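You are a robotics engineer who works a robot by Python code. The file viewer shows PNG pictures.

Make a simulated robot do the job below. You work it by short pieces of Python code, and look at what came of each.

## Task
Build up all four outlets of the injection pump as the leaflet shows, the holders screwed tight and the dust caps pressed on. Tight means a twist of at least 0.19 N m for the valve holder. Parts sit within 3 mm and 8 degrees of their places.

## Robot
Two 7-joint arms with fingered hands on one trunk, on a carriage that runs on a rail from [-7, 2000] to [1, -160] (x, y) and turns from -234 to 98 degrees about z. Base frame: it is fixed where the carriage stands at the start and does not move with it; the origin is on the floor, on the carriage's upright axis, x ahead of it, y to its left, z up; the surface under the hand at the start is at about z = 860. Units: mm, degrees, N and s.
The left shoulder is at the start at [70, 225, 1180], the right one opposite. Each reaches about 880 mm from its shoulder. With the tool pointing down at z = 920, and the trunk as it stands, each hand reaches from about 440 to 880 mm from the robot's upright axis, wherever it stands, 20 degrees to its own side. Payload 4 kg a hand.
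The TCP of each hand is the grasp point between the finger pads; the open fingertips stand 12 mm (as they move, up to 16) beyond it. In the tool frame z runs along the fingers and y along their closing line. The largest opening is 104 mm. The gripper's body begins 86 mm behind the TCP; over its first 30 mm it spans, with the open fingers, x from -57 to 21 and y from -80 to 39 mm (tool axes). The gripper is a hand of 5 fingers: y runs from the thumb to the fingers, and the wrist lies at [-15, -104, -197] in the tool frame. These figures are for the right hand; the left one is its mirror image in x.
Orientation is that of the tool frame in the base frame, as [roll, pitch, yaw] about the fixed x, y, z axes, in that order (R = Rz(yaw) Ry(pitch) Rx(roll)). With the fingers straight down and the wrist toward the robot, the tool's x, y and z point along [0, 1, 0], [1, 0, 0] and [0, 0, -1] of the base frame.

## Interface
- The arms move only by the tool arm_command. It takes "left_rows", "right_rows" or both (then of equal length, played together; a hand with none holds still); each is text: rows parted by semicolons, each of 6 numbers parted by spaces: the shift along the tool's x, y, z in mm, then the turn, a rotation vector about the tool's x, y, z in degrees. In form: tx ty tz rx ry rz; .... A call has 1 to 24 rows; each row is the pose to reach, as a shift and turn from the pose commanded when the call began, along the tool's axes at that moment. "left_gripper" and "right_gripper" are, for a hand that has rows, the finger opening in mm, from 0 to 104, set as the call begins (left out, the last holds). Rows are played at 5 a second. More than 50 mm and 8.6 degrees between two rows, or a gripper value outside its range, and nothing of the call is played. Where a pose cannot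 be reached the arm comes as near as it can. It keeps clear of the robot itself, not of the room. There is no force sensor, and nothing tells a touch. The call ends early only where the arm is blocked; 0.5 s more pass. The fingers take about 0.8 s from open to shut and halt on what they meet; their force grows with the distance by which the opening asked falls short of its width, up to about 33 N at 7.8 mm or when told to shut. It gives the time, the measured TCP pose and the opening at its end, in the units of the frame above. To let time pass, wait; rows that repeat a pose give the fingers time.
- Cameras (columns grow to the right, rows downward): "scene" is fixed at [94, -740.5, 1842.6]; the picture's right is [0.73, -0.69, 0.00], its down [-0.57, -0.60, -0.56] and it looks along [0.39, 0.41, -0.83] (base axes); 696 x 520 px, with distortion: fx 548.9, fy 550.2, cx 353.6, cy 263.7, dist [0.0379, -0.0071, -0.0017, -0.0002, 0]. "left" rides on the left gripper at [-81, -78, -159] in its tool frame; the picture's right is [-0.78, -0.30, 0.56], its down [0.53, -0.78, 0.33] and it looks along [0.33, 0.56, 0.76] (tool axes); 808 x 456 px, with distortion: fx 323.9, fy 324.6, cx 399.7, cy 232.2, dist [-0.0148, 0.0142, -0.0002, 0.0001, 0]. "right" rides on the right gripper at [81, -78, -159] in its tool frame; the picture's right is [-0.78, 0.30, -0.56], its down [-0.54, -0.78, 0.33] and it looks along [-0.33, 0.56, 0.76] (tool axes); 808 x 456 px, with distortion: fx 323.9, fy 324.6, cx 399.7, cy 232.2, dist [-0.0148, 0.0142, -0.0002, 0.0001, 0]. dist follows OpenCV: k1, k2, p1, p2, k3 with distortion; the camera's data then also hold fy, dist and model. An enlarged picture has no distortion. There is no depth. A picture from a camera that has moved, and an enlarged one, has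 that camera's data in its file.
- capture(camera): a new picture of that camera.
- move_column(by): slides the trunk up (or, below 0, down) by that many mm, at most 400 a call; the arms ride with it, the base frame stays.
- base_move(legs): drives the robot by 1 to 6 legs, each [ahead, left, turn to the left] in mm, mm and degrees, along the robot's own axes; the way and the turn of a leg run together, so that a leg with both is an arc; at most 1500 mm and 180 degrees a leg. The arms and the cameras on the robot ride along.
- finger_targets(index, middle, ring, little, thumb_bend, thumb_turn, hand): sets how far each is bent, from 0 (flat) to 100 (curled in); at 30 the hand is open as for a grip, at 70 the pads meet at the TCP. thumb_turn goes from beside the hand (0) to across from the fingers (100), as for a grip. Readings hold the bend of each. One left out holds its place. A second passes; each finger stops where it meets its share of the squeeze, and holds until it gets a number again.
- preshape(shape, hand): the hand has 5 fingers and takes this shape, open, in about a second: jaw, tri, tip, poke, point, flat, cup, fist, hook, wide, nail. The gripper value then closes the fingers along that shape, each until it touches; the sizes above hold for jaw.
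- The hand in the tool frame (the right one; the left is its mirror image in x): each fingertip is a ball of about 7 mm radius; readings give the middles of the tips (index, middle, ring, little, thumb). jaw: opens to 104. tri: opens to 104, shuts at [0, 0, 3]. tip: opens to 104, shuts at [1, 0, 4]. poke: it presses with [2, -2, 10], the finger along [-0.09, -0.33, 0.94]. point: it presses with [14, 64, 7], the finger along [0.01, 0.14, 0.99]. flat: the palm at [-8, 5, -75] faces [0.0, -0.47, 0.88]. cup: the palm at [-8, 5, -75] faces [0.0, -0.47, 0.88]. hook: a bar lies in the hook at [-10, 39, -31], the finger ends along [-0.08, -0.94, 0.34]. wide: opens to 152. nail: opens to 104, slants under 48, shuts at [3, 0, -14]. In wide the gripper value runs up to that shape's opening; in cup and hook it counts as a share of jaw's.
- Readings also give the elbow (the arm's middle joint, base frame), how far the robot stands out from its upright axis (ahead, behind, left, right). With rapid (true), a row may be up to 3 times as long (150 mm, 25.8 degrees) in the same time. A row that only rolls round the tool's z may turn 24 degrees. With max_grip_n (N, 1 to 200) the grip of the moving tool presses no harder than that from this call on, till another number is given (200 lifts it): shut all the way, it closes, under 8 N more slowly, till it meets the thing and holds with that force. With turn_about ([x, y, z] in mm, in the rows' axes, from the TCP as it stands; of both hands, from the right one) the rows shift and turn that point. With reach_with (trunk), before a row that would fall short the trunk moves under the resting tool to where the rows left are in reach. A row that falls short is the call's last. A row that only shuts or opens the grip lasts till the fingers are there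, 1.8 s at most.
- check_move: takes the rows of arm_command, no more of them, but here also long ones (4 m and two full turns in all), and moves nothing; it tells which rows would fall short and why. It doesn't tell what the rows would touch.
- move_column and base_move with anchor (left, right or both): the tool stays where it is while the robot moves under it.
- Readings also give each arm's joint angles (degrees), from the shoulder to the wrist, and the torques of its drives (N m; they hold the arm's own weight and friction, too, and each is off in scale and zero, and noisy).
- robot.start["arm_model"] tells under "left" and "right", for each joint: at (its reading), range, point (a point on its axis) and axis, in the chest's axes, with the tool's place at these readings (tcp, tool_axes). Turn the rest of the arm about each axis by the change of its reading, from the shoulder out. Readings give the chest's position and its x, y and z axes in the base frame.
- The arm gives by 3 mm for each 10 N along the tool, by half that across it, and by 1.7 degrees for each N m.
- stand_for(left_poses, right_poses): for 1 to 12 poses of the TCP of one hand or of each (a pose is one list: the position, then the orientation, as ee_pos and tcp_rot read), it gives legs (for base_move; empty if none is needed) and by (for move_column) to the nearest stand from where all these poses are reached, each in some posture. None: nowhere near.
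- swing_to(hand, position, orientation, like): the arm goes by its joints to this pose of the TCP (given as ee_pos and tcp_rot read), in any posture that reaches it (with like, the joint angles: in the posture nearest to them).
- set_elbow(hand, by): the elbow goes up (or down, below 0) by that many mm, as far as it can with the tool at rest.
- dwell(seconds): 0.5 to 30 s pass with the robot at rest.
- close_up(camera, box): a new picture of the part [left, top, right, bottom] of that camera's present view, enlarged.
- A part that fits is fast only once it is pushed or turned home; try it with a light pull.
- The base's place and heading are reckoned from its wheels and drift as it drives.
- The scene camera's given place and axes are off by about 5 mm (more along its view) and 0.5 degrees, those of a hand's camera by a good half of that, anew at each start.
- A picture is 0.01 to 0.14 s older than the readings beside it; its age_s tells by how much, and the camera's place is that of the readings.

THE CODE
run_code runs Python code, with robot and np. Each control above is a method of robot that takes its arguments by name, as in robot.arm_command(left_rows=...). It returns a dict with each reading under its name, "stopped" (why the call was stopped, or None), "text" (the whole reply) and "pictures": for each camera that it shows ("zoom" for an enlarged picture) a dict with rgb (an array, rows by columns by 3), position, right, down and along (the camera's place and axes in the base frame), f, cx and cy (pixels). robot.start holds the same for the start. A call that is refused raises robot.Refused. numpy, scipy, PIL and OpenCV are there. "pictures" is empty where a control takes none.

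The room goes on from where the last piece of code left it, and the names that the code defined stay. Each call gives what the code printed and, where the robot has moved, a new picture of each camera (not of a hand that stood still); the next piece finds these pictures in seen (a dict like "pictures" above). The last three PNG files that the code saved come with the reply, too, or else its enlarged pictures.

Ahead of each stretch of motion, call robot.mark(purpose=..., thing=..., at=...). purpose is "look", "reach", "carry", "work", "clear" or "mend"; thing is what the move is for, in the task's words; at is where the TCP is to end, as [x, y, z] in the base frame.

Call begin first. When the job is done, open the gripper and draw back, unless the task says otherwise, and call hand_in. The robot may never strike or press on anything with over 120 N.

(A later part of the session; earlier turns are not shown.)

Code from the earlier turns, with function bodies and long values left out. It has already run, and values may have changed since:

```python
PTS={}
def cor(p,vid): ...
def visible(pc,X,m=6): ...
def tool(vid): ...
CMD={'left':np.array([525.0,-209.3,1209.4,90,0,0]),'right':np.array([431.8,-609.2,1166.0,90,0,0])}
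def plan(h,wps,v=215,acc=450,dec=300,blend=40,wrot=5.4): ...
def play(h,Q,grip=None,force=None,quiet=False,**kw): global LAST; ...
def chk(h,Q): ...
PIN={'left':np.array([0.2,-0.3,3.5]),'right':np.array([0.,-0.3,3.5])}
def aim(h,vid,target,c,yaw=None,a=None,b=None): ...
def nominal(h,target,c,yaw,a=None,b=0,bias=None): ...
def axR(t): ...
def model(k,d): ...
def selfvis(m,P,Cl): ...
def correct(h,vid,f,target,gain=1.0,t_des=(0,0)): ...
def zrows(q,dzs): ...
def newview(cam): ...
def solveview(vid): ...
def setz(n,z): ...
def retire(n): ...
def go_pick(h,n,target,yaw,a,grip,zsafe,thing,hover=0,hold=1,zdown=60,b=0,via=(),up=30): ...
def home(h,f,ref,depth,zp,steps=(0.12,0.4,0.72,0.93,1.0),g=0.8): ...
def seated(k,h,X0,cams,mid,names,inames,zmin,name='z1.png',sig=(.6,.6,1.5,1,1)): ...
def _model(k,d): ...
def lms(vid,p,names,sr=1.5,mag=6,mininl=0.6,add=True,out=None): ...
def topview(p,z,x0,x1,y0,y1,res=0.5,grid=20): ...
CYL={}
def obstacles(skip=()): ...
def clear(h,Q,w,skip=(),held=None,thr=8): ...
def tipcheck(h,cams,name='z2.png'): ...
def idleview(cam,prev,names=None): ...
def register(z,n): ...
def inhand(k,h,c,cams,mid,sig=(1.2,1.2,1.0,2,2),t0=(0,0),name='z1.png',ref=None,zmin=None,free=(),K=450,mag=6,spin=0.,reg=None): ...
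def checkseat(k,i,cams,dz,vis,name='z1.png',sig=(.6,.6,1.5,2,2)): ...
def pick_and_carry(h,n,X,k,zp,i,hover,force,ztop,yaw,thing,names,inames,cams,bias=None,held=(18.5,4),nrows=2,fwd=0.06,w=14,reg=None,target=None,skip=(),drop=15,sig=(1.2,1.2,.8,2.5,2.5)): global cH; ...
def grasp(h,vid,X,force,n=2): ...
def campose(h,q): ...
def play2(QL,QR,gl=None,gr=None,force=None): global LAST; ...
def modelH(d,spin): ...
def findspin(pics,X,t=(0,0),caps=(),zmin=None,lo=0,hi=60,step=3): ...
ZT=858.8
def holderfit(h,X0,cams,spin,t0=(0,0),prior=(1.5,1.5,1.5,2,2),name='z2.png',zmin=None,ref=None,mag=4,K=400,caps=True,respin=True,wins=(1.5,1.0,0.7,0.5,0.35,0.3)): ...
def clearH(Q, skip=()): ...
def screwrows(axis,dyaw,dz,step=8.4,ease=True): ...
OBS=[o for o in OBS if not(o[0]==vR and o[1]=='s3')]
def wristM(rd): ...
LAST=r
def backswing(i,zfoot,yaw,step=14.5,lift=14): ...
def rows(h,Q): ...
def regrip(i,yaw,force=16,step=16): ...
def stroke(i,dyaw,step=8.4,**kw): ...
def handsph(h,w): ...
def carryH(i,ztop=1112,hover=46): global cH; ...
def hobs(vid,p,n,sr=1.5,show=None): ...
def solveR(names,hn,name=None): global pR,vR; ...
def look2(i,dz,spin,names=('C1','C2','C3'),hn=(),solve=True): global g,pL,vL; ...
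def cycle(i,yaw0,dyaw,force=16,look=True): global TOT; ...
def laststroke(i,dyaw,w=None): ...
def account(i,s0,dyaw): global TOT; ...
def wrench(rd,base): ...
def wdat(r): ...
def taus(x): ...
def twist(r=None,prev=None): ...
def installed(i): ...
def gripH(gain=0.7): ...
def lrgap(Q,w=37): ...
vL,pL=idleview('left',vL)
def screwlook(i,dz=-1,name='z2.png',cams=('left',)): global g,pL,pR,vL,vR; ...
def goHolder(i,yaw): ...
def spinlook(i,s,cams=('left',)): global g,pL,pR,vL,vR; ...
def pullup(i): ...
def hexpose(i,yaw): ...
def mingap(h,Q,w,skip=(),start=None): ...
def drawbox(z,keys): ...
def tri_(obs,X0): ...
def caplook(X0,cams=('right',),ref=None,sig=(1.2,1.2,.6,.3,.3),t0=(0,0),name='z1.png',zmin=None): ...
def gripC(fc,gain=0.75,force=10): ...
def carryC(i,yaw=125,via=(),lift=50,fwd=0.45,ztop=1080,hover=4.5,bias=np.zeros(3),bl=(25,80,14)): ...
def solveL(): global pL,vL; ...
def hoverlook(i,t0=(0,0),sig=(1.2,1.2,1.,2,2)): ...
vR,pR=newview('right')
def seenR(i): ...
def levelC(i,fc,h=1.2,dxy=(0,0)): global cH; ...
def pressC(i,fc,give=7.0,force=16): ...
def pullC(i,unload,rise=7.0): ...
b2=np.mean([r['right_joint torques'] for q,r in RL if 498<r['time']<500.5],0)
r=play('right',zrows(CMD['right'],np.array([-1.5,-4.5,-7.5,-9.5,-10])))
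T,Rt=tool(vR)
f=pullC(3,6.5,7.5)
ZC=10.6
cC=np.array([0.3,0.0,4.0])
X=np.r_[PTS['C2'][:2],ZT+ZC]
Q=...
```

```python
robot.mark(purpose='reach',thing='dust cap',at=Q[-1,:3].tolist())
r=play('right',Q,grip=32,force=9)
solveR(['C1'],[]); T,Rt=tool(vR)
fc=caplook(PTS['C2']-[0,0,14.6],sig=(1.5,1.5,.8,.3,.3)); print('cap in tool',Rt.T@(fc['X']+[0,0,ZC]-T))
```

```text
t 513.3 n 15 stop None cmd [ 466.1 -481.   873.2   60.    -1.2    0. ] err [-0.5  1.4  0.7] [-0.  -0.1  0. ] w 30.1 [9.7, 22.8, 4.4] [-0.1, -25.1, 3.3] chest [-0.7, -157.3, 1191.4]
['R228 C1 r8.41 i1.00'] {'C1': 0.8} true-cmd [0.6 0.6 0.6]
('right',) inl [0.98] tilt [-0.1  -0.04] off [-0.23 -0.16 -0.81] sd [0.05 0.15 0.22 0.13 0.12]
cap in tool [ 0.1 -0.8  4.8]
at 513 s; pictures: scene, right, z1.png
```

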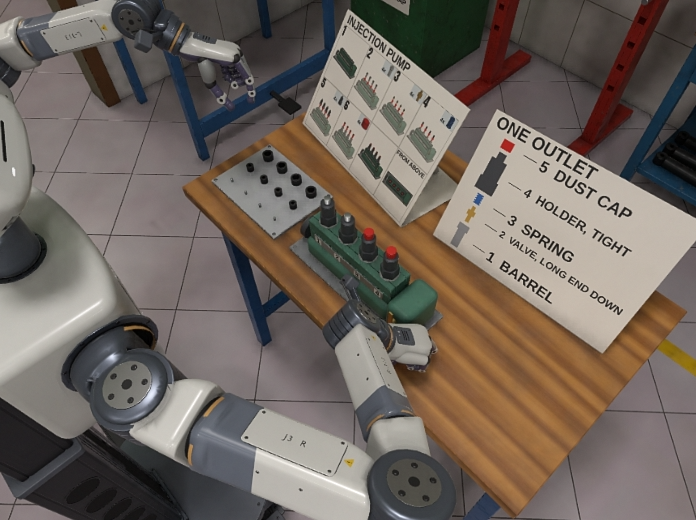

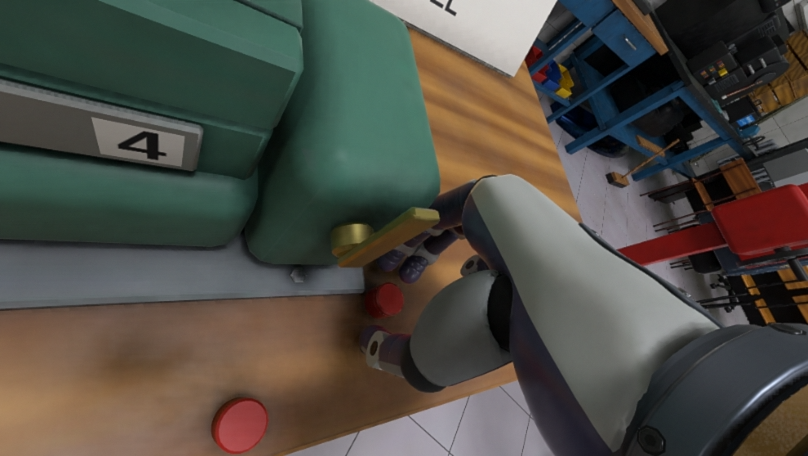

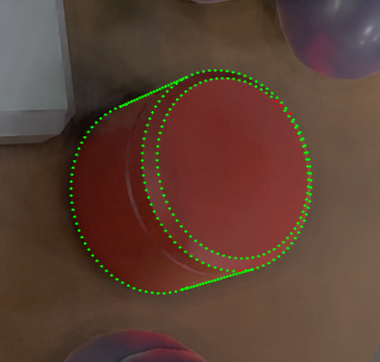

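```python
r=play('right',[CMD['right']],grip=0,force=9); print(r['right_fingertips']); retire('C2')
solveR(['C1'],[]); T,Rt=tool(vR)
fc=caplook(fc['X'],sig=(1.2,1.2,.8,2,2)); cH=Rt.T@(fc['X']-T); print('cap rim in tool',cH)
cH=cH-[0,0,0.8]
Q,o=carryC(2,yaw=115,lift=140,fwd=0.2,ztop=1082,bl=(45,45,14),hover=3.5,bias=np.array([0.8,0.2,0])); clear('right',Q,14,held=(15,9.5),skip=('table',),thr=22); print(Q)
```

```text
t 514.9 n 1 stop None cmd [ 466.1 -481.   873.2   60.    -1.2    0. ] err [-0.7  1.6  1. ] [-0.  -0.1  0. ] w 7.5 [8.5, 11.0, 4.9] [-1.3, -15.4, 2.8] chest [-0.7, -157.2, 1191.4]
[[8.5, 11.0, 4.9], [-8.0, 10.5, 3.7], [-24.6, -6.9, -59.9], [-35.9, -7.9, -66.4], [-1.3, -15.4, 2.8]]
['R229 C1 r8.43 i1.00'] {'C1': 0.6} true-cmd [0.4 0.9 0.8]
('right',) inl [0.91] tilt [-0.29  0.97] off [ 0.06 -0.45 -0.03] sd [0.09 0.18 0.26 0.27 0.33]
cap rim in tool [-0.4 -0.4 15.6]
clearance: ['nip3-held 11.7@10.4', 'nip2-held -5.4@15.0', 'out2-held 8.6@15.0']
clearance: ['pbase-held 12.4@0.0', 'gov-itip 17.2@3.4', 'lever-palm 18.1@0.0', 'nip3-held 16.5@10.4', 'nip2-held -0.4@15.0', 'out2-held 13.6@15.0']
[[ 466.1 -481.   883.1   60.    -1.2    0. ]
 [ 466.1 -481.   909.7   60.    -1.2    0. ]
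 [ 466.1 -481.   949.8   60.    -1.2    0. ]
 [ 466.5 -479.4  991.2   60.4   -1.2    0. ]
 [ 469.8 -467.6 1030.5   63.2   -1.2    0. ]
 [ 476.4 -444.  1063.5   68.8   -1.2    0. ]
 [ 485.3 -411.8 1079.8   76.4   -1.2    0. ]
 [ 494.3 -379.5 1082.    84.1   -1.2    0. ]
 [ 503.3 -347.1 1082.    91.8   -1.2    0. ]
 [ 512.1 -315.4 1082.    99.3   -1.2    0. ]
 [ 519.5 -288.5 1082.   105.6   -1.2    0. ]
 [ 525.4 -267.5 1082.   110.6   -1.2    0. ]
 [ 529.6 -252.3 1078.3  114.2   -1.2    0. ]
 [ 530.5 -249.1 1066.9  115.    -1.2    0. ]
 [ 530.5 -249.1 1062.1  115.    -1.2    0. ]]
at 515 s; pictures: scene, right, z1.png
```

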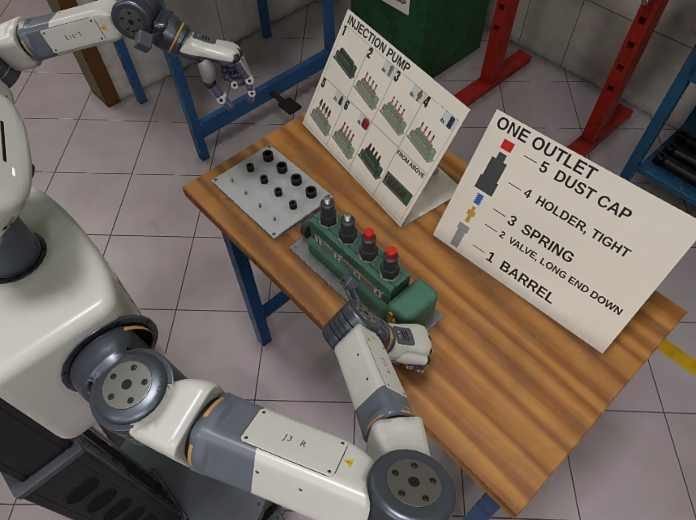

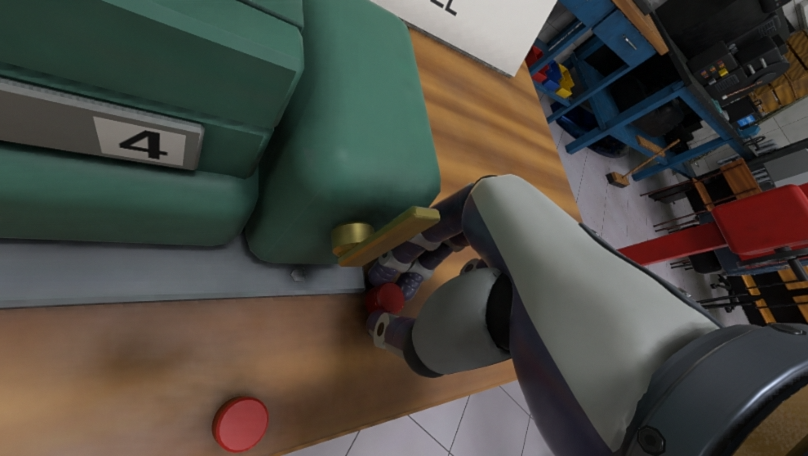

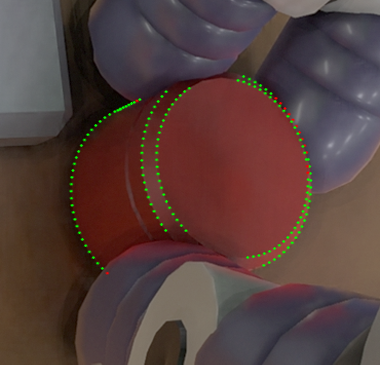

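```python
robot.mark(purpose='carry',thing='dust cap',at=(Q[-1,:3]-[0,0,15]).tolist())
r=play('right',Q); print(r['right_fingertips'])
def seenR(i):
    v,p=newview('right'); pc=cor(p,v)
    return [n for n in ('h1','h2','h3','h4') if visible(pc,PTS[n]-[0,0,69],15) and visible(pc,PTS[n],15) and int(n[1])<=i+1]
fc=hoverlook(2)
```

```text
t 518.4 n 15 stop None cmd [ 530.5 -249.1 1062.1  115.    -1.2    0. ] err [ 1.5  2.  -0.5] [-0.2  0.   0.2] w 7.5 [9.8, 10.1, 5.2] [0.1, -15.3, 2.3] chest [0.4, -156.5, 1192.6]
[[9.8, 10.1, 5.2], [-9.2, 9.9, 3.9], [-24.7, -3.9, -65.8], [-37.6, -5.9, -71.3], [0.1, -15.3, 2.3]]
['L230 C1 r8.48 i0.81', 'L230 d1 r19.51 i0.56', 'h1 i0.78'] {'C1': 0.3, 'd1': 1.1, 'h1m': 0.5}
['h1 i0.87', 'h2 i0.77', 'h3 i0.68'] {'h1m': 0.2, 'h2m': 0.3, 'h3m': 0.4} true-cmd [1.8 1.3 0.1]
('right',) inl [0.9] tilt [-2.03  1.65] off [1.28 0.56 2.68] sd [0.21 0.08 0.29 0.3  0.35]
('left', 'right') inl [0.88, 0.91] tilt [-2.1  1.6] off [0.84 0.71 3.35] sd [0.07 0.05 0.07 0.24 0.28]
rim in tool [-0.6 -0.7 15. ] [-0.4 -0.4 14.8]
at 518 s; pictures: scene, right, z3.png, z1.png, z2.png
```

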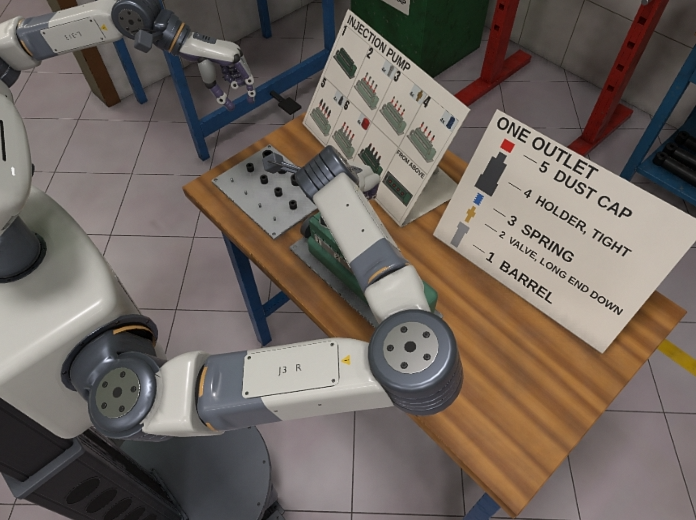

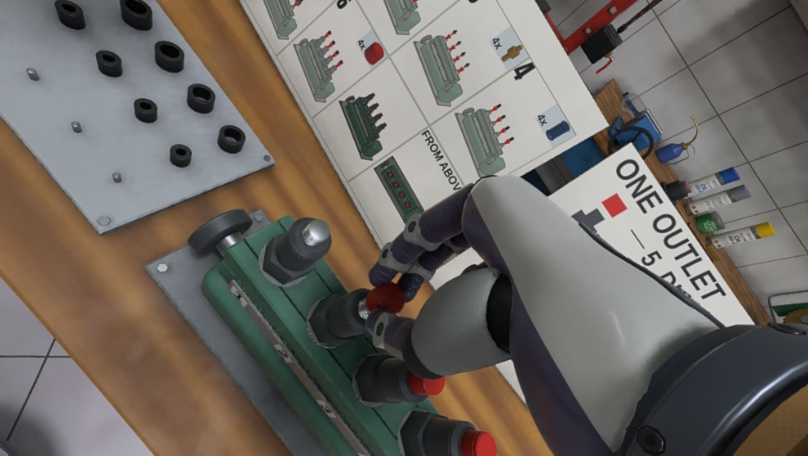

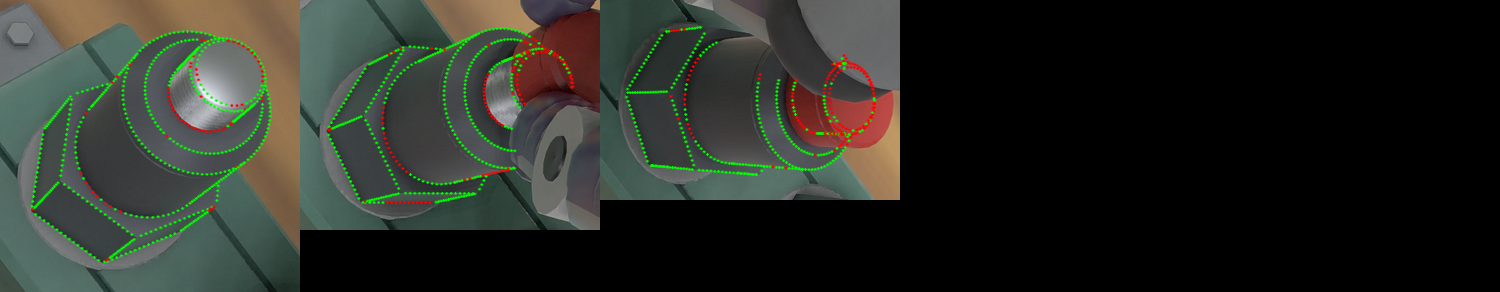

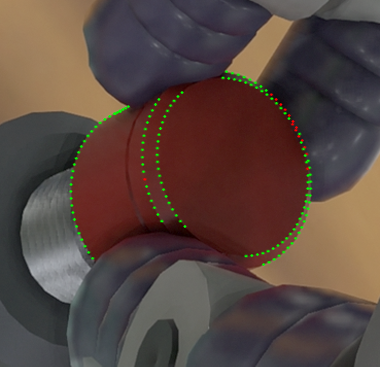

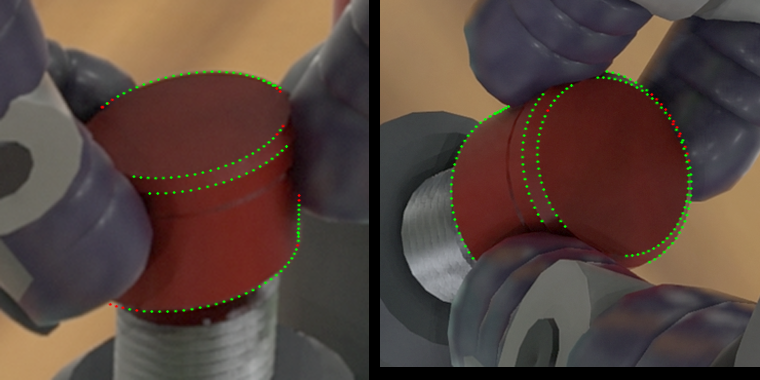

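```python
def slideC(i,fc,dxy=(-0.4,-0.2),gain=0.9,to=-8.0):
    global cH
    h0=fc['X'][2]-PTS['h%d'%i][2]
    q,c=correct('right',vR,fc,PTS['h%d'%i]+[dxy[0],dxy[1],0],gain=gain); cH=c; print(q-CMD['right'])
    Q=zrows(q,np.array([h0-0.4,min(h0-1,1.6),-0.5,-3.5,to+1.5,to])); Q[0]=CMD['right']+(Q[0]-CMD['right'])*0.7
    r=play('right',Q); print(r['right_fingertips'])
    return hoverlook(i,sig=(1,1,2.,2.5,2.5))
fc=slideC(2,fc)
```

```text
[-1.6 -1.4 -3.3  0.  -2.1  1.1]
t 520.2 n 6 stop None cmd [ 528.8 -250.5 1050.8  115.    -3.3    1.1] err [0.6 0.6 1.3] [-0.1 -0.1  0.2] w 8.0 [8.9, 10.9, 5.0] [-0.4, -14.0, 2.5] chest [0.3, -156.3, 1192.6]
[[8.9, 10.9, 5.0], [-9.1, 11.8, 4.1], [-24.7, -3.9, -65.8], [-37.6, -5.9, -71.3], [-0.4, -14.0, 2.5]]
['L232 C1 r8.49 i0.79', 'L232 d1 r19.53 i0.55', 'h1 i0.79'] {'C1': 0.4, 'd1': 0.6, 'h1m': 0.5}
['h1 i0.84', 'h2 i0.74', 'h3 i0.62'] {'h1m': 0.1, 'h2m': 0.2, 'h3m': 0.4} true-cmd [1.2 0.7 1.3]
('right',) inl [0.93] tilt [2.62 1.37] off [-0.62 -0.01 -6.51] sd [0.28 0.1  0.34 0.33 0.38]
('left', 'right') inl [0.89, 0.92] tilt [2.62 1.25] off [-0.61 -0.01 -6.5 ] sd [0.08 0.06 0.07 0.25 0.28]
rim in tool [-0.1 -0.1 14.9] [-0.6 -0.7 15. ]
at 520 s; pictures: scene, right, z3.png, z1.png, z2.png
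```

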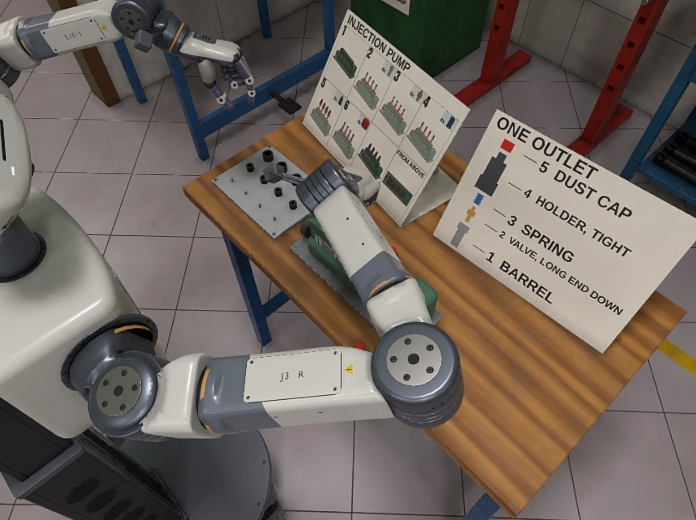

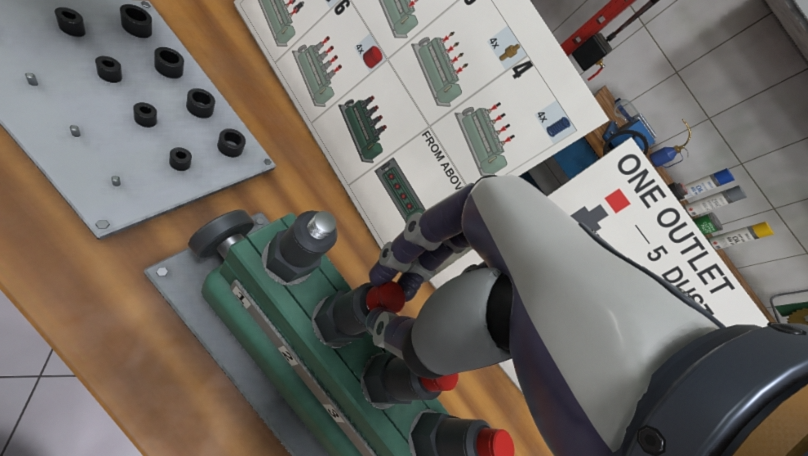

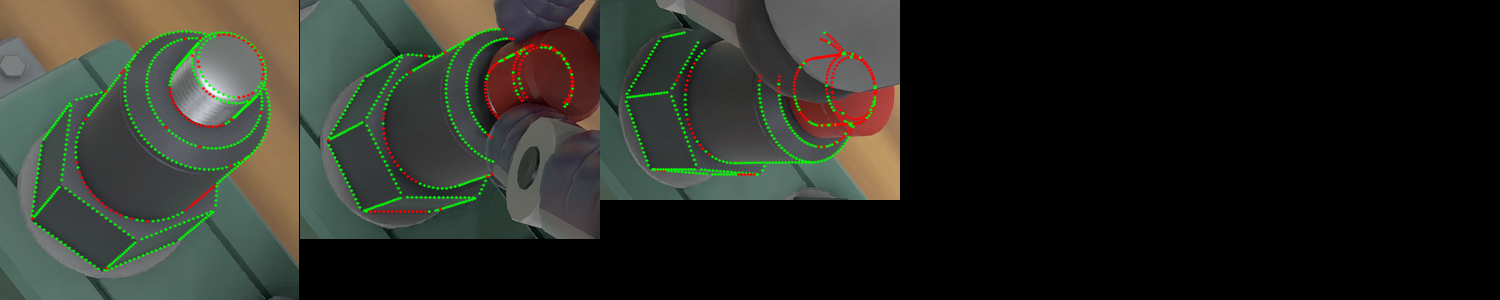

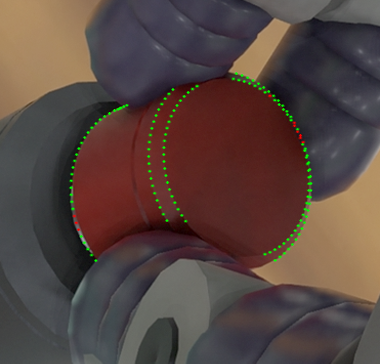

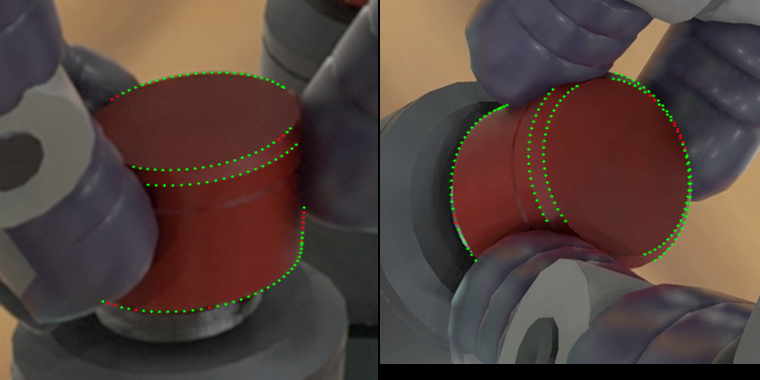

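```python
def pressC(i,fc,give=10.0,force=20):
    q=CMD['right'].copy(); d=-(fc['X'][2]-PTS['h%d'%i][2]+11.0)-give
    top=fc['X']+axR(fc['t'])@[0,0,11]; q[:2]+=0.8*(PTS['h%d'%i][:2]-top[:2])
    b=np.array(LAST['right_joint torques'])
    robot.mark(purpose='work',thing='dust cap',at=(q[:3]+[0,0,d+give]).tolist())
    r=play('right',zrows(q,np.array([.04,.18,.4,.65,.85,.96,1])*d),grip=0,force=force)
    print('force',wrench(LAST,b)[0][:3],r['right_fingertips']); return b
b3=pressC(2,fc)
fc=hoverlook(2,sig=(1,1,2.5,2,2))
```

```text
t 521.9 n 7 stop None cmd [ 529.1 -250.1 1036.3  115.    -3.3    1.1] err [1.3 0.3 9.2] [ 0.1 -0.8  0.2] w 8.6 [7.5, 10.8, 4.7] [-0.4, -14.0, 2.5] chest [-2.1, -156.8, 1192.7]
force [  2.1   5.4 -14.6] [[7.5, 10.8, 4.7], [-7.4, 11.8, 3.0], [-24.7, -3.9, -65.8], [-37.6, -5.9, -71.3], [-0.4, -14.0, 2.5]]
['L234 C1 r8.49 i0.75', 'L234 d1 r19.49 i0.56', 'h1 i0.78'] {'C1': 0.2, 'd1': 0.8, 'h1m': 0.7}
['h1 i0.63', 'h2 i0.70', 'h3 i0.54'] {'h1m': 5.1, 'h2m': 1.0, 'h3m': 5.7} true-cmd [2.8 0.2 7.8]
('right',) inl [0.97] tilt [1.76 1.73] off [  1.15  -0.34 -13.44] sd [0.24 0.09 0.31 0.31 0.34]
('left', 'right') inl [0.8, 0.69] tilt [1.65 1.6 ] off [ -0.1    0.06 -11.23] sd [0.08 0.06 0.07 0.26 0.32]
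rim in tool [ 0.8 -1.2 11.5] [-0.6 -0.7 15. ]
at 522 s; pictures: scene, right, z3.png, z1.png, z2.png
```

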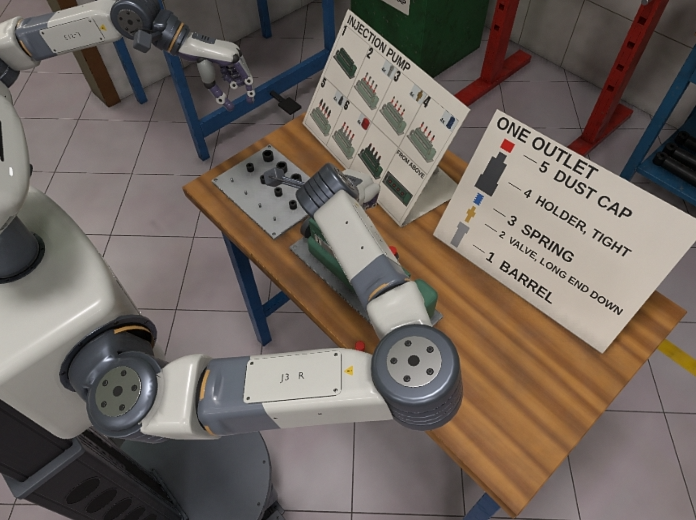

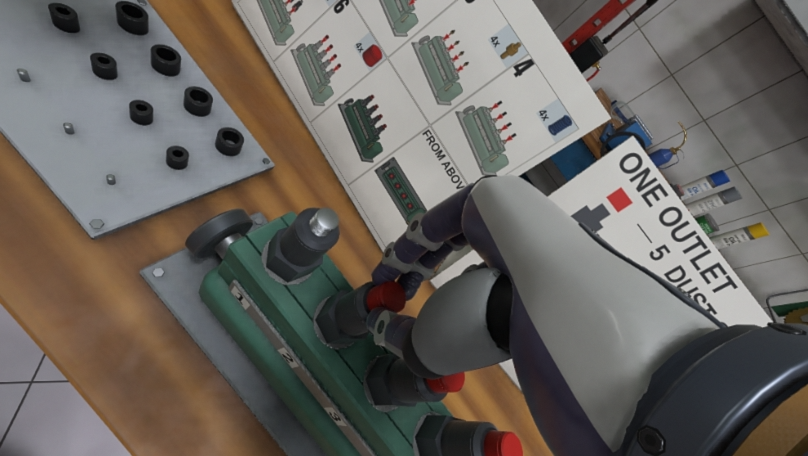

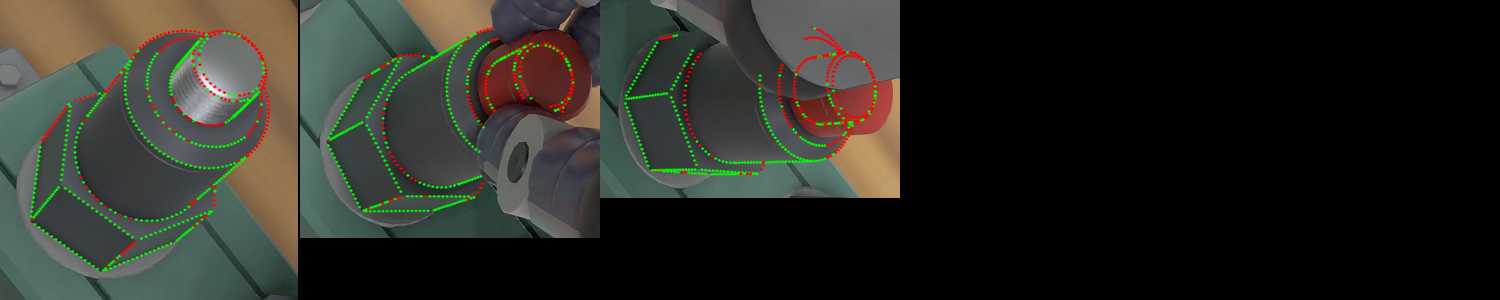

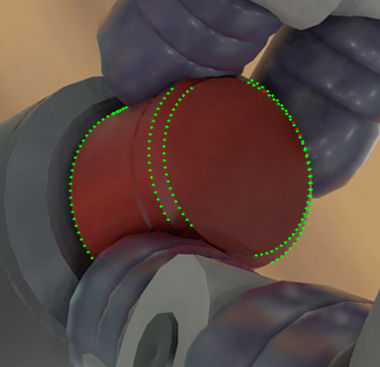

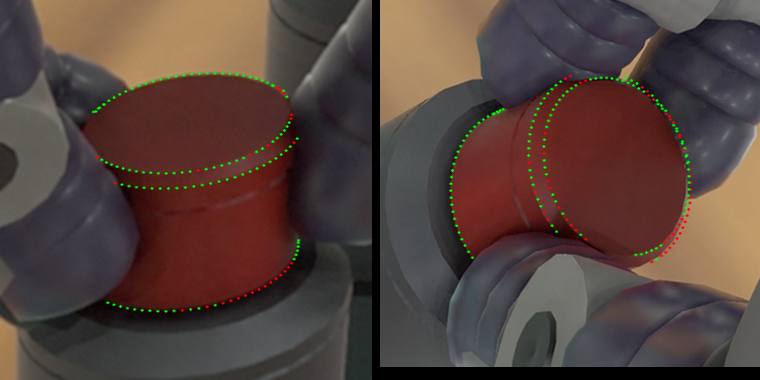

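```python
f=pullC(2,7.5,7.0); print(wrench(LAST,b3)[0][:3])
```

```text
t 524.1 n 5 stop None cmd [ 529.1 -250.1 1050.8  115.    -3.3    1.1] err [ 1.7  0.9 -1.9] [-0.1  0.1 -0. ] w 9.2 [10.7, 11.2, 5.2] [-0.4, -14.5, 3.1] chest [1.0, -156.8, 1190.4]
[-0.9 -0.   0. ] [[10.7, 11.2, 5.2], [-9.5, 11.0, 3.9], [-25.4, -6.1, -62.2], [-35.6, -6.9, -67.0], [-0.4, -14.5, 3.1]]
['L236 C1 r8.49 i0.75', 'L236 d1 r18.99 i0.30 X', 'h1 i0.78'] {'C1': 0.5, 'h1m': 0.4}
['h1 i0.87', 'h2 i0.74', 'h3 i0.57'] {'h1m': 0.7, 'h2m': 0.4, 'h3m': 1.6} true-cmd [ 1.9  0.8 -1.4]
('left', 'right') inl [0.88, 0.92] tilt [ 0.29 -0.26] off [  0.09   0.01 -11.11] sd [0.07 0.05 0.07 0.24 0.3 ]
rim in tool [-0.4 -0.6 16.7]
[3.4 3.  6.8]
at 524 s; pictures: scene, right, z2.png
```

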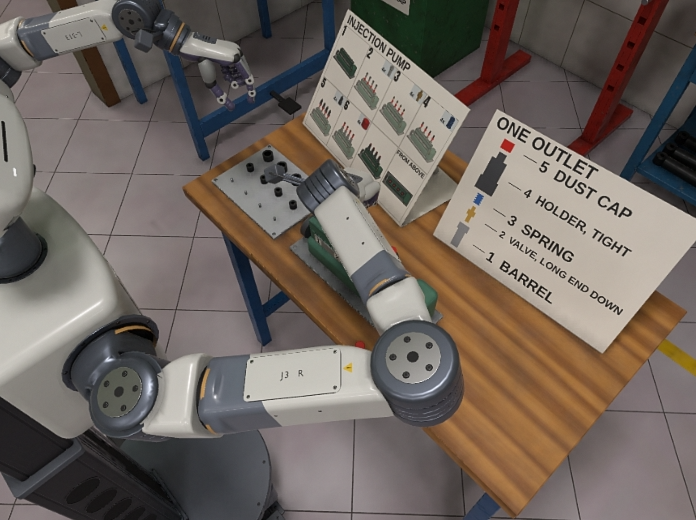

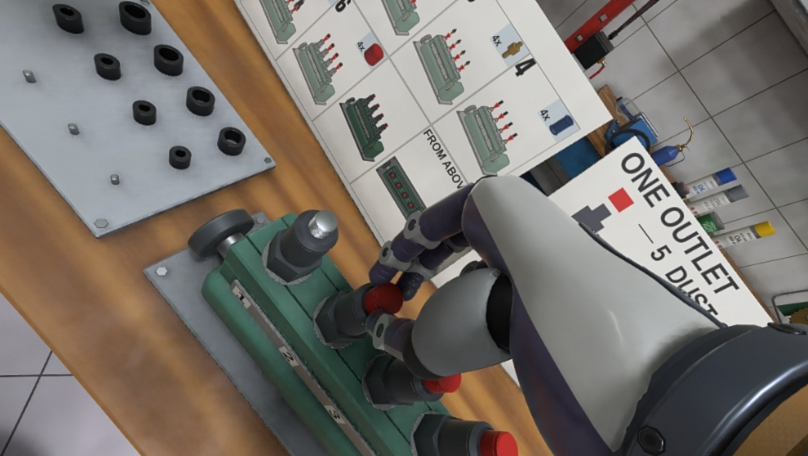

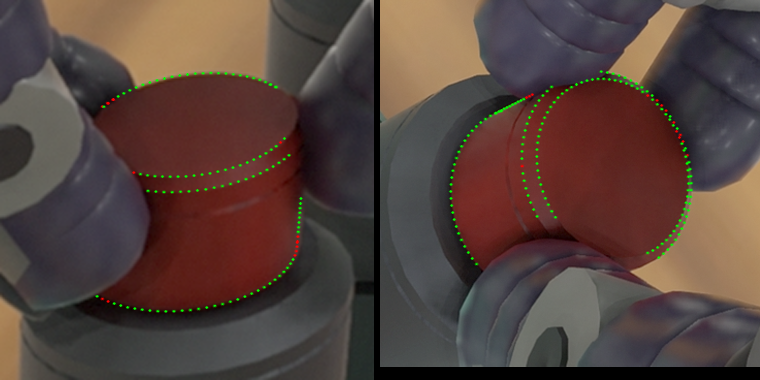

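```python
CYL['nip2']=(PTS['o2'][:2],9.5,1030,1048); CAPPED={2,3,4}
X=np.r_[PTS['C1'][:2],ZT+ZC]+[-0.3,-0.8,-0.6]
for yaw in (30,40,50,70):
    q=nominal('right',X,cC,yaw,a=-1.2,b=0); w0=CMD['right'].copy(); w0[2]=1082
    w1=q+[5,45,175,0,0,0]; w1[3]=yaw+12; w2=q+[-12,6,70,0,0,0]; w3=q+[0,0,22,0,0,0]
    Q=plan('right',[w0,w1,w2,w3,q],blend=[15,60,30,12]); Q=np.vstack([CMD['right'],Q]); print(yaw,len(Q),chk('right',Q)[:22]); o=clear('right',Q,30,thr=25)
```

```text
30 18 every row is in reach

clearance: ['table-ttip 3.6@18.0', 'pbase-idip 24.6@18.0', 'lever-ipip 14.2@17.0', 'nip3-mtip 14.3@6.2', 'nip2-mtip 4.7@0.0', 'C1-ttip 4.2@17.6', 'out2-ttip 11.4@0.0']
40 17 every row is in reach

clearance: ['table-itip 4.4@17.0', 'pbase-idip 21.6@17.0', 'lever-ipip 10.2@16.0', 'nip3-mtip 14.4@5.8', 'nip2-mtip 4.7@0.0', 'C1-ttip 4.3@16.4', 'out2-ttip 11.4@0.0']
50 15 every row is in reach

clearance: ['table-itip 4.4@15.0', 'pbase-idip 19.3@15.0', 'lever-ipip 6.9@14.0', 'nip3-mtip 14.4@5.2', 'nip2-mtip 4.7@0.0', 'C1-ttip 4.4@14.6', 'out2-ttip 11.4@0.0']
70 13 right hand would fall 
clearance: ['table-itip 4.4@13.0', 'pbase-idip 17.0@13.0', 'gov-ipip 22.2@12.0', 'lever-ipip 8.7@12.0', 'nip3-mtip 14.9@4.4', 'nip2-mtip 4.7@0.0', 'C1-ttip 4.7@12.4', 'out2-ttip 11.4@0.0']
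at 524 s; pictures: scene
```

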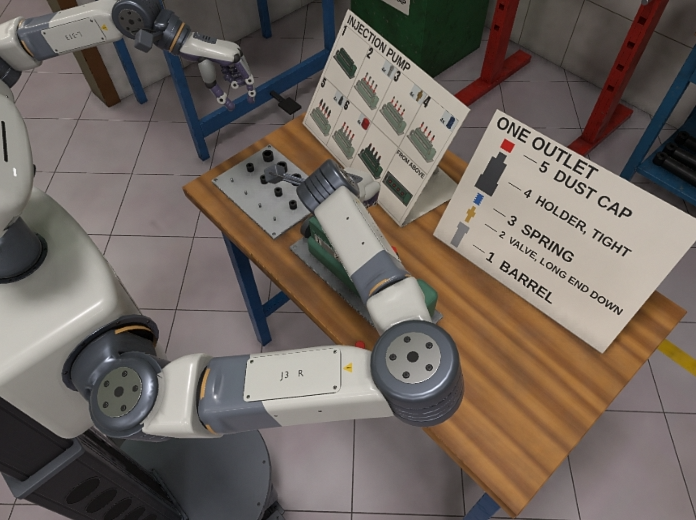

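```python
q=nominal('right',X,cC,28,a=-1.2,b=0); w0=CMD['right'].copy(); w0[2]=1082
w1=q+[18,45,180,0,0,0]; w1[3]=44; w2=q+[-2,2,80,0,0,0]
Q=plan('right',[w0,w1,w2,q],blend=[15,60,40]); Q=np.vstack([CMD['right'],Q]); t=chk('right',Q); assert t.startswith('every'),t
o=clear('right',Q,31,thr=25); assert all(float(s.split()[1].split('@')[0])>(12 if s.startswith('lever') else 2.5) for s in o)
robot.mark(purpose='reach',thing='dust cap',at=Q[-1,:3].tolist())
r=play('right',Q,grip=31,force=9)
vR,pR=newview('right'); T,Rt=tool(vR)
fc=caplook(PTS['C1']-[0,0,14.6],sig=(1.5,1.5,.8,.3,.3)); print('cap in tool',Rt.T@(fc['X']+[0,0,ZC]-T))
```

```text
clearance: ['table-ttip 3.6@18.0', 'lever-ipip 14.5@14.6', 'nip3-mtip 13.6@6.4', 'nip2-mtip 5.2@0.0', 'C1-ttip 4.7@18.0', 'out2-ttip 11.7@0.0']
t 529.0 n 18 stop None cmd [ 419.6 -402.9  873.2   28.    -1.2    0. ] err [ 0.4 -0.9 -1.1] [ 0.2 -0.1  0.1] w 29.1 [9.5, 23.2, 4.8] [0.3, -22.7, 3.4] chest [-0.2, -156.7, 1193.4]
('right',) inl [0.98] tilt [-0.14  0.02] off [-1.61  0.52 -0.32] sd [0.06 0.15 0.23 0.13 0.13]
cap in tool [-0.8 -2.3  3.4]
at 529 s; pictures: scene, right, z1.png
```

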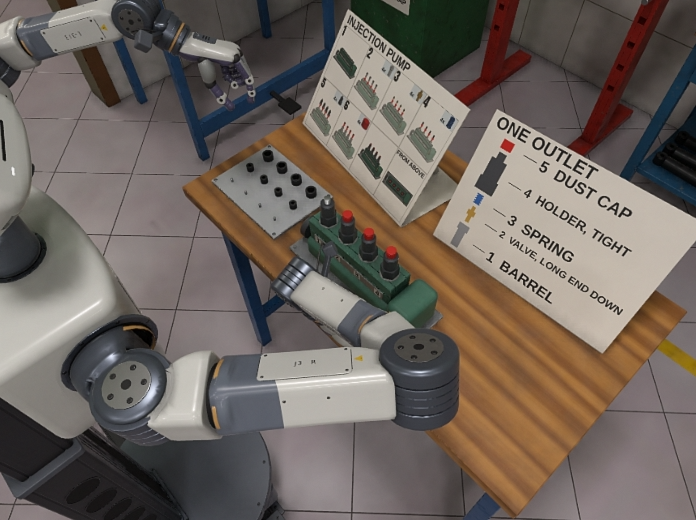

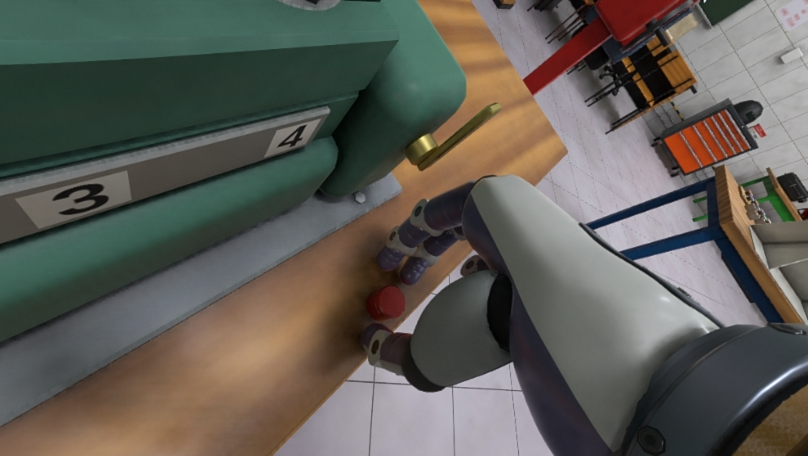

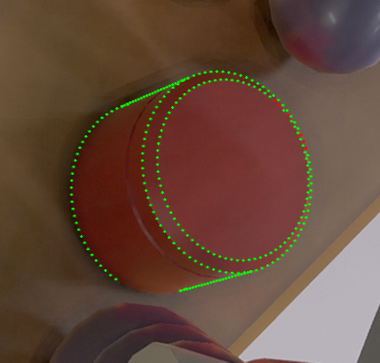

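```python
q=aim('right',vR,fc['X']+[0,0,ZC],np.array([0.3,-0.4,4.5])); print(q-CMD['right'])
r=play('right',[q,q,q,q],grip=0,force=9); print(r['right_fingertips']); retire('C1')
vR,pR=newview('right'); T,Rt=tool(vR)
fc=caplook(fc['X'],sig=(1.2,1.2,.8,2,2)); cH=Rt.T@(fc['X']-T); print('cap rim in tool',cH)
cH=cH-[0,0,0.6]
Q,o=carryC(1,yaw=112,lift=135,fwd=0.22,ztop=1082,bl=(45,45,14),hover=3.5,bias=np.array([1.3,0.8,0])); o=clear('right',Q,14,held=(15,9.5),skip=('table',),thr=25); print(Q,lrgap(Q,14))
```

```text
[-1.9  1.2  1.   0.   0.   0. ]
t 530.3 n 4 stop None cmd [ 417.7 -401.7  874.2   28.    -1.2    0. ] err [ 1.7  0.4 -0.6] [ 0.2 -0.1  0.1] w 9.1 [10.5, 9.9, 5.4] [-1.0, -16.1, 2.7] chest [-0.1, -156.8, 1193.4]
[[10.5, 9.9, 5.4], [-9.0, 10.5, 4.1], [-24.9, -6.8, -57.7], [-36.1, -7.5, -64.0], [-1.0, -16.1, 2.7]]
('right',) inl [0.94] tilt [-0.93  1.07] off [-0.76  1.54 -0.22] sd [0.08 0.18 0.25 0.33 0.3 ]
cap rim in tool [-0.4 -1.8 15.2]
clearance: ['nip1-held -5.5@18.0', 'out1-held 8.5@18.0']
clearance: ['lever-imcp 18.6@0.0', 'nip2-held 21.4@12.8', 'nip1-held -0.5@18.0', 'out1-held 13.5@18.0']
[[ 417.7 -401.7  884.5   28.    -1.2    0. ]
 [ 417.7 -401.7  911.5   28.    -1.2    0. ]
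 [ 417.7 -401.7  951.9   28.    -1.2    0. ]
 [ 419.1 -399.1  993.3   29.    -1.2    0. ]
 [ 426.1 -386.2 1032.1   34.2   -1.2    0. ]
 [ 436.4 -367.  1060.4   41.8   -1.2    0. ]
 [ 446.8 -347.7 1074.8   49.6   -1.2    0. ]
 [ 457.2 -328.3 1081.    57.3   -1.2    0. ]
 [ 467.6 -309.  1082.    65.    -1.2    0. ]
 [ 478.  -289.7 1082.    72.7   -1.2    0. ]
 [ 488.4 -270.4 1082.    80.4   -1.2    0. ]
 [ 498.8 -251.1 1082.    88.1   -1.2    0. ]
 [ 509.  -232.1 1082.    95.6   -1.2    0. ]
 [ 517.7 -215.9 1082.   102.1   -1.2    0. ]
 [ 524.6 -203.2 1082.   107.2   -1.2    0. ]
 [ 529.5 -194.  1078.3  110.8   -1.2    0. ]
 [ 531.1 -191.1 1067.   112.    -1.2    0. ]
 [ 531.1 -191.1 1062.   112.    -1.2    0. ]] (186.4, 'imcp', 'idip', 112.0)
at 530 s; pictures: scene, right, z1.png
```

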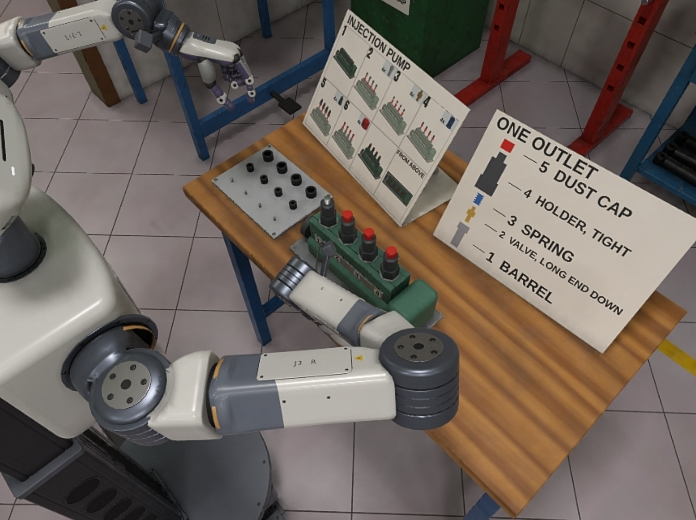

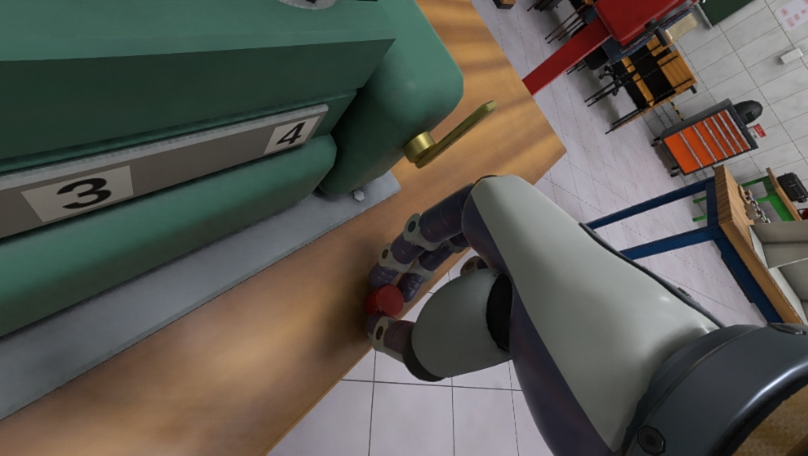

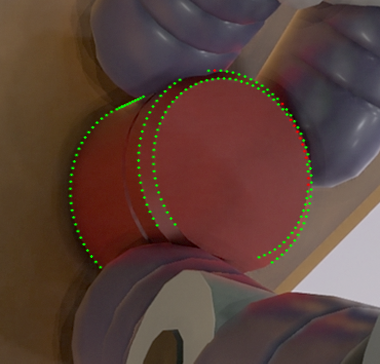

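```python
robot.mark(purpose='carry',thing='dust cap',at=(Q[-1,:3]-[0,0,15]).tolist())
r=play('right',Q); print(r['right_fingertips'])
def solveL():
    global vL,pL
    vL,pL=idleview('left',vL); OBS[:]=[o for o in OBS if o[0]!=vL]; out=([],[])
    lms(vL,pL,['d1'],sr=1.2,mininl=0.35,out=out); hobs(vL,pL,'h1',1.0,out); print(out[1],solveview(vL))
def seenR(i):
    v,p=newview('right'); pc=cor(p,v)
    return [n for n in ('h1','h2','h3','h4') if visible(pc,PTS[n]-[0,0,69],15) and visible(pc,PTS[n]-[0,0,20],10)]
fc=hoverlook(1)
```

```text
t 534.4 n 18 stop None cmd [ 531.1 -191.1 1062.   112.    -1.2    0. ] err [-0.2 -0.   0.5] [ 0.1 -0.3  0.1] w 7.3 [10.5, 9.9, 5.4] [-0.8, -15.0, 4.0] chest [-0.3, -156.6, 1192.2]
[[10.5, 9.9, 5.4], [-9.0, 10.5, 4.1], [-26.4, -5.2, -66.3], [-37.8, -6.1, -71.7], [-0.8, -15.0, 4.0]]
['L240 d1 r19.56 i0.58', 'h1 i0.76'] {'d1': 1.1, 'h1m': 0.5}
['h1 i0.78', 'h2 i0.64', 'h3 i0.65'] {'h1m': 0.2, 'h2m': 0.1, 'h3m': 0.1} true-cmd [1.  0.5 1. ]
('right',) inl [0.94] tilt [-1.01 -0.55] off [0.58 0.08 3.37] sd [0.2  0.09 0.28 0.28 0.35]
('left', 'right') inl [0.92, 0.93] tilt [-0.99 -0.77] off [0.42 0.17 3.67] sd [0.07 0.05 0.07 0.22 0.25]
rim in tool [-0.2 -1.1 15.4] [-0.4 -1.8 14.6]
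at 534 s; pictures: scene, right, z3.png, z1.png, z2.png
```

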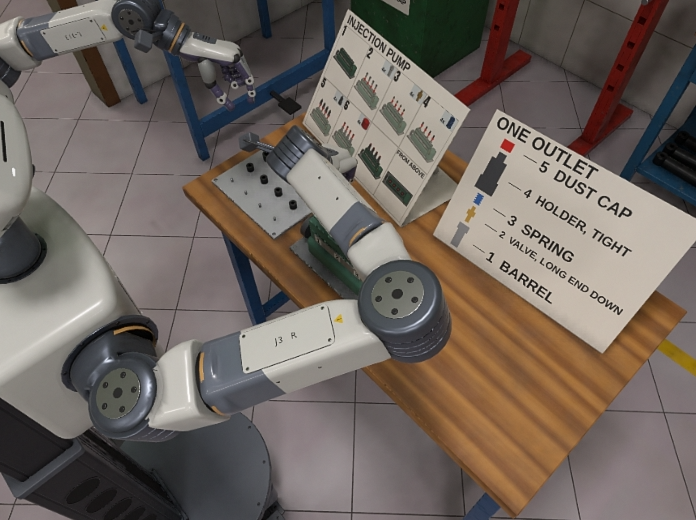

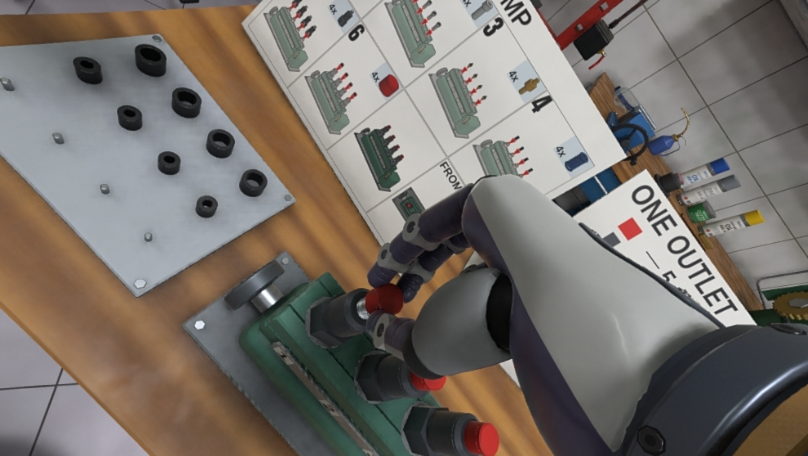

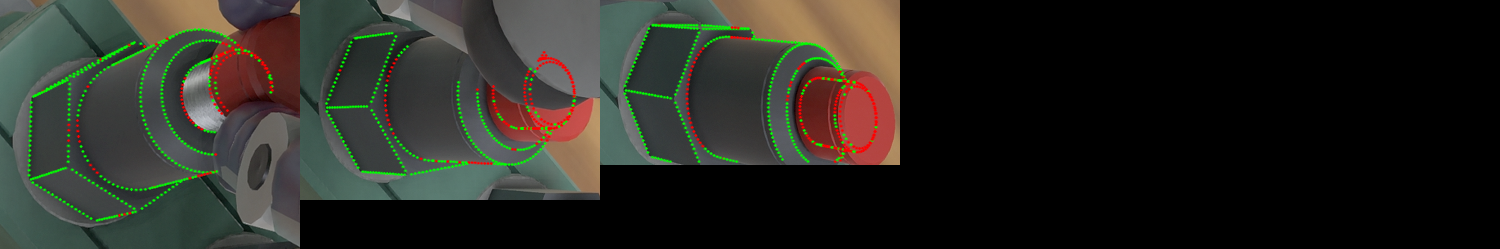

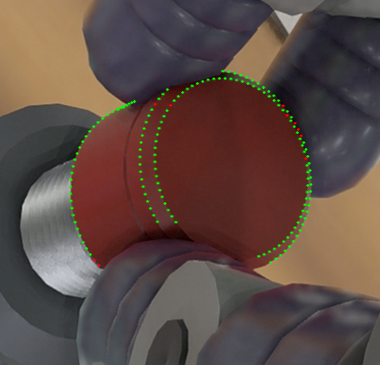

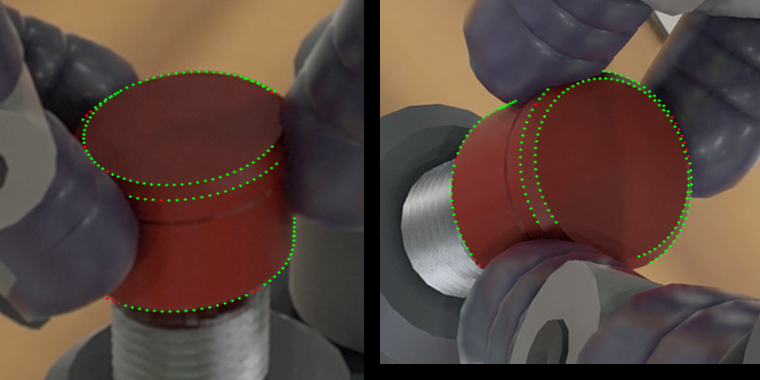

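```python
fc=slideC(1,fc,dxy=(0,0),gain=0.0)
d=fc['X']-PTS['h1']
if d[2]<-5 and np.linalg.norm(d[:2])<1.2 and np.linalg.norm(fc['t'])<4:
    b4=pressC(1,fc)
    fc=hoverlook(1,sig=(1,1,2.5,2,2))
```

```text
[-0.4 -0.2 -3.7  0.  -0.  -0. ]
t 536.0 n 6 stop None cmd [ 530.7 -191.3 1050.3  112.    -1.2   -0. ] err [ 1.6  2.1 -0.9] [ 0.  -0.3  0. ] w 7.2 [10.4, 10.0, 3.3] [-0.8, -15.0, 4.0] chest [-0.4, -156.7, 1192.2]
[[10.4, 10.0, 3.3], [-9.0, 10.5, 4.1], [-26.4, -5.2, -66.3], [-37.8, -6.1, -71.7], [-0.8, -15.0, 4.0]]
['L242 d1 r19.59 i0.58', 'h1 i0.65'] {'d1': 0.6, 'h1m': 0.4}
['h1 i0.74', 'h2 i0.54', 'h3 i0.62'] {'h1m': 0.7, 'h2m': 0.6, 'h3m': 0.2} true-cmd [1.6 0.8 0.4]
('right',) inl [0.92] tilt [-1.51 -0.65] off [ 0.64  0.08 -8.73] sd [0.22 0.09 0.31 0.3  0.36]
('left', 'right') inl [0.87, 0.92] tilt [-1.54 -0.63] off [ 0.22  0.23 -8.01] sd [0.07 0.06 0.08 0.23 0.25]
rim in tool [-0.1 -1.5 14.9] [-0.2 -1.1 15.4]
t 537.4 n 7 stop None cmd [ 530.6 -191.7 1037.3  112.    -1.2   -0. ] err [0.4 0.4 8.5] [ 0.2 -0.8  0.1] w 6.9 [8.6, 10.1, 4.8] [-0.8, -15.0, 4.0] chest [-1.2, -155.2, 1191.9]
force [ -1.8  -3.1 -11.4] [[8.6, 10.1, 4.8], [-8.4, 10.1, 3.7], [-24.8, -3.7, -64.9], [-36.8, -5.7, -70.3], [-0.8, -15.0, 4.0]]
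['L244 d1 r19.52 i0.58', 'h1 i0.64'] {'d1': 0.6, 'h1m': 0.5}
['h1 i0.57', 'h2 i0.45', 'h3 i0.48'] {'h1m': 18.1} true-cmd [0.8 0.4 5.2]
('right',) inl [0.92] tilt [-0.17  0.26] off [ -0.59  -0.5  -15.31] sd [0.22 0.1  0.3  0.3  0.33]
('left', 'right') inl [0.35, 0.94] tilt [-0.21  0.46] off [ -1.06  -0.32 -14.59] sd [0.11 0.07 0.12 0.27 0.3 ]
rim in tool [ 0.2 -1.8 13.3] [-0.2 -1.1 15.4]
at 537 s; pictures: scene, right, z3.png, z1.png, z2.png
```

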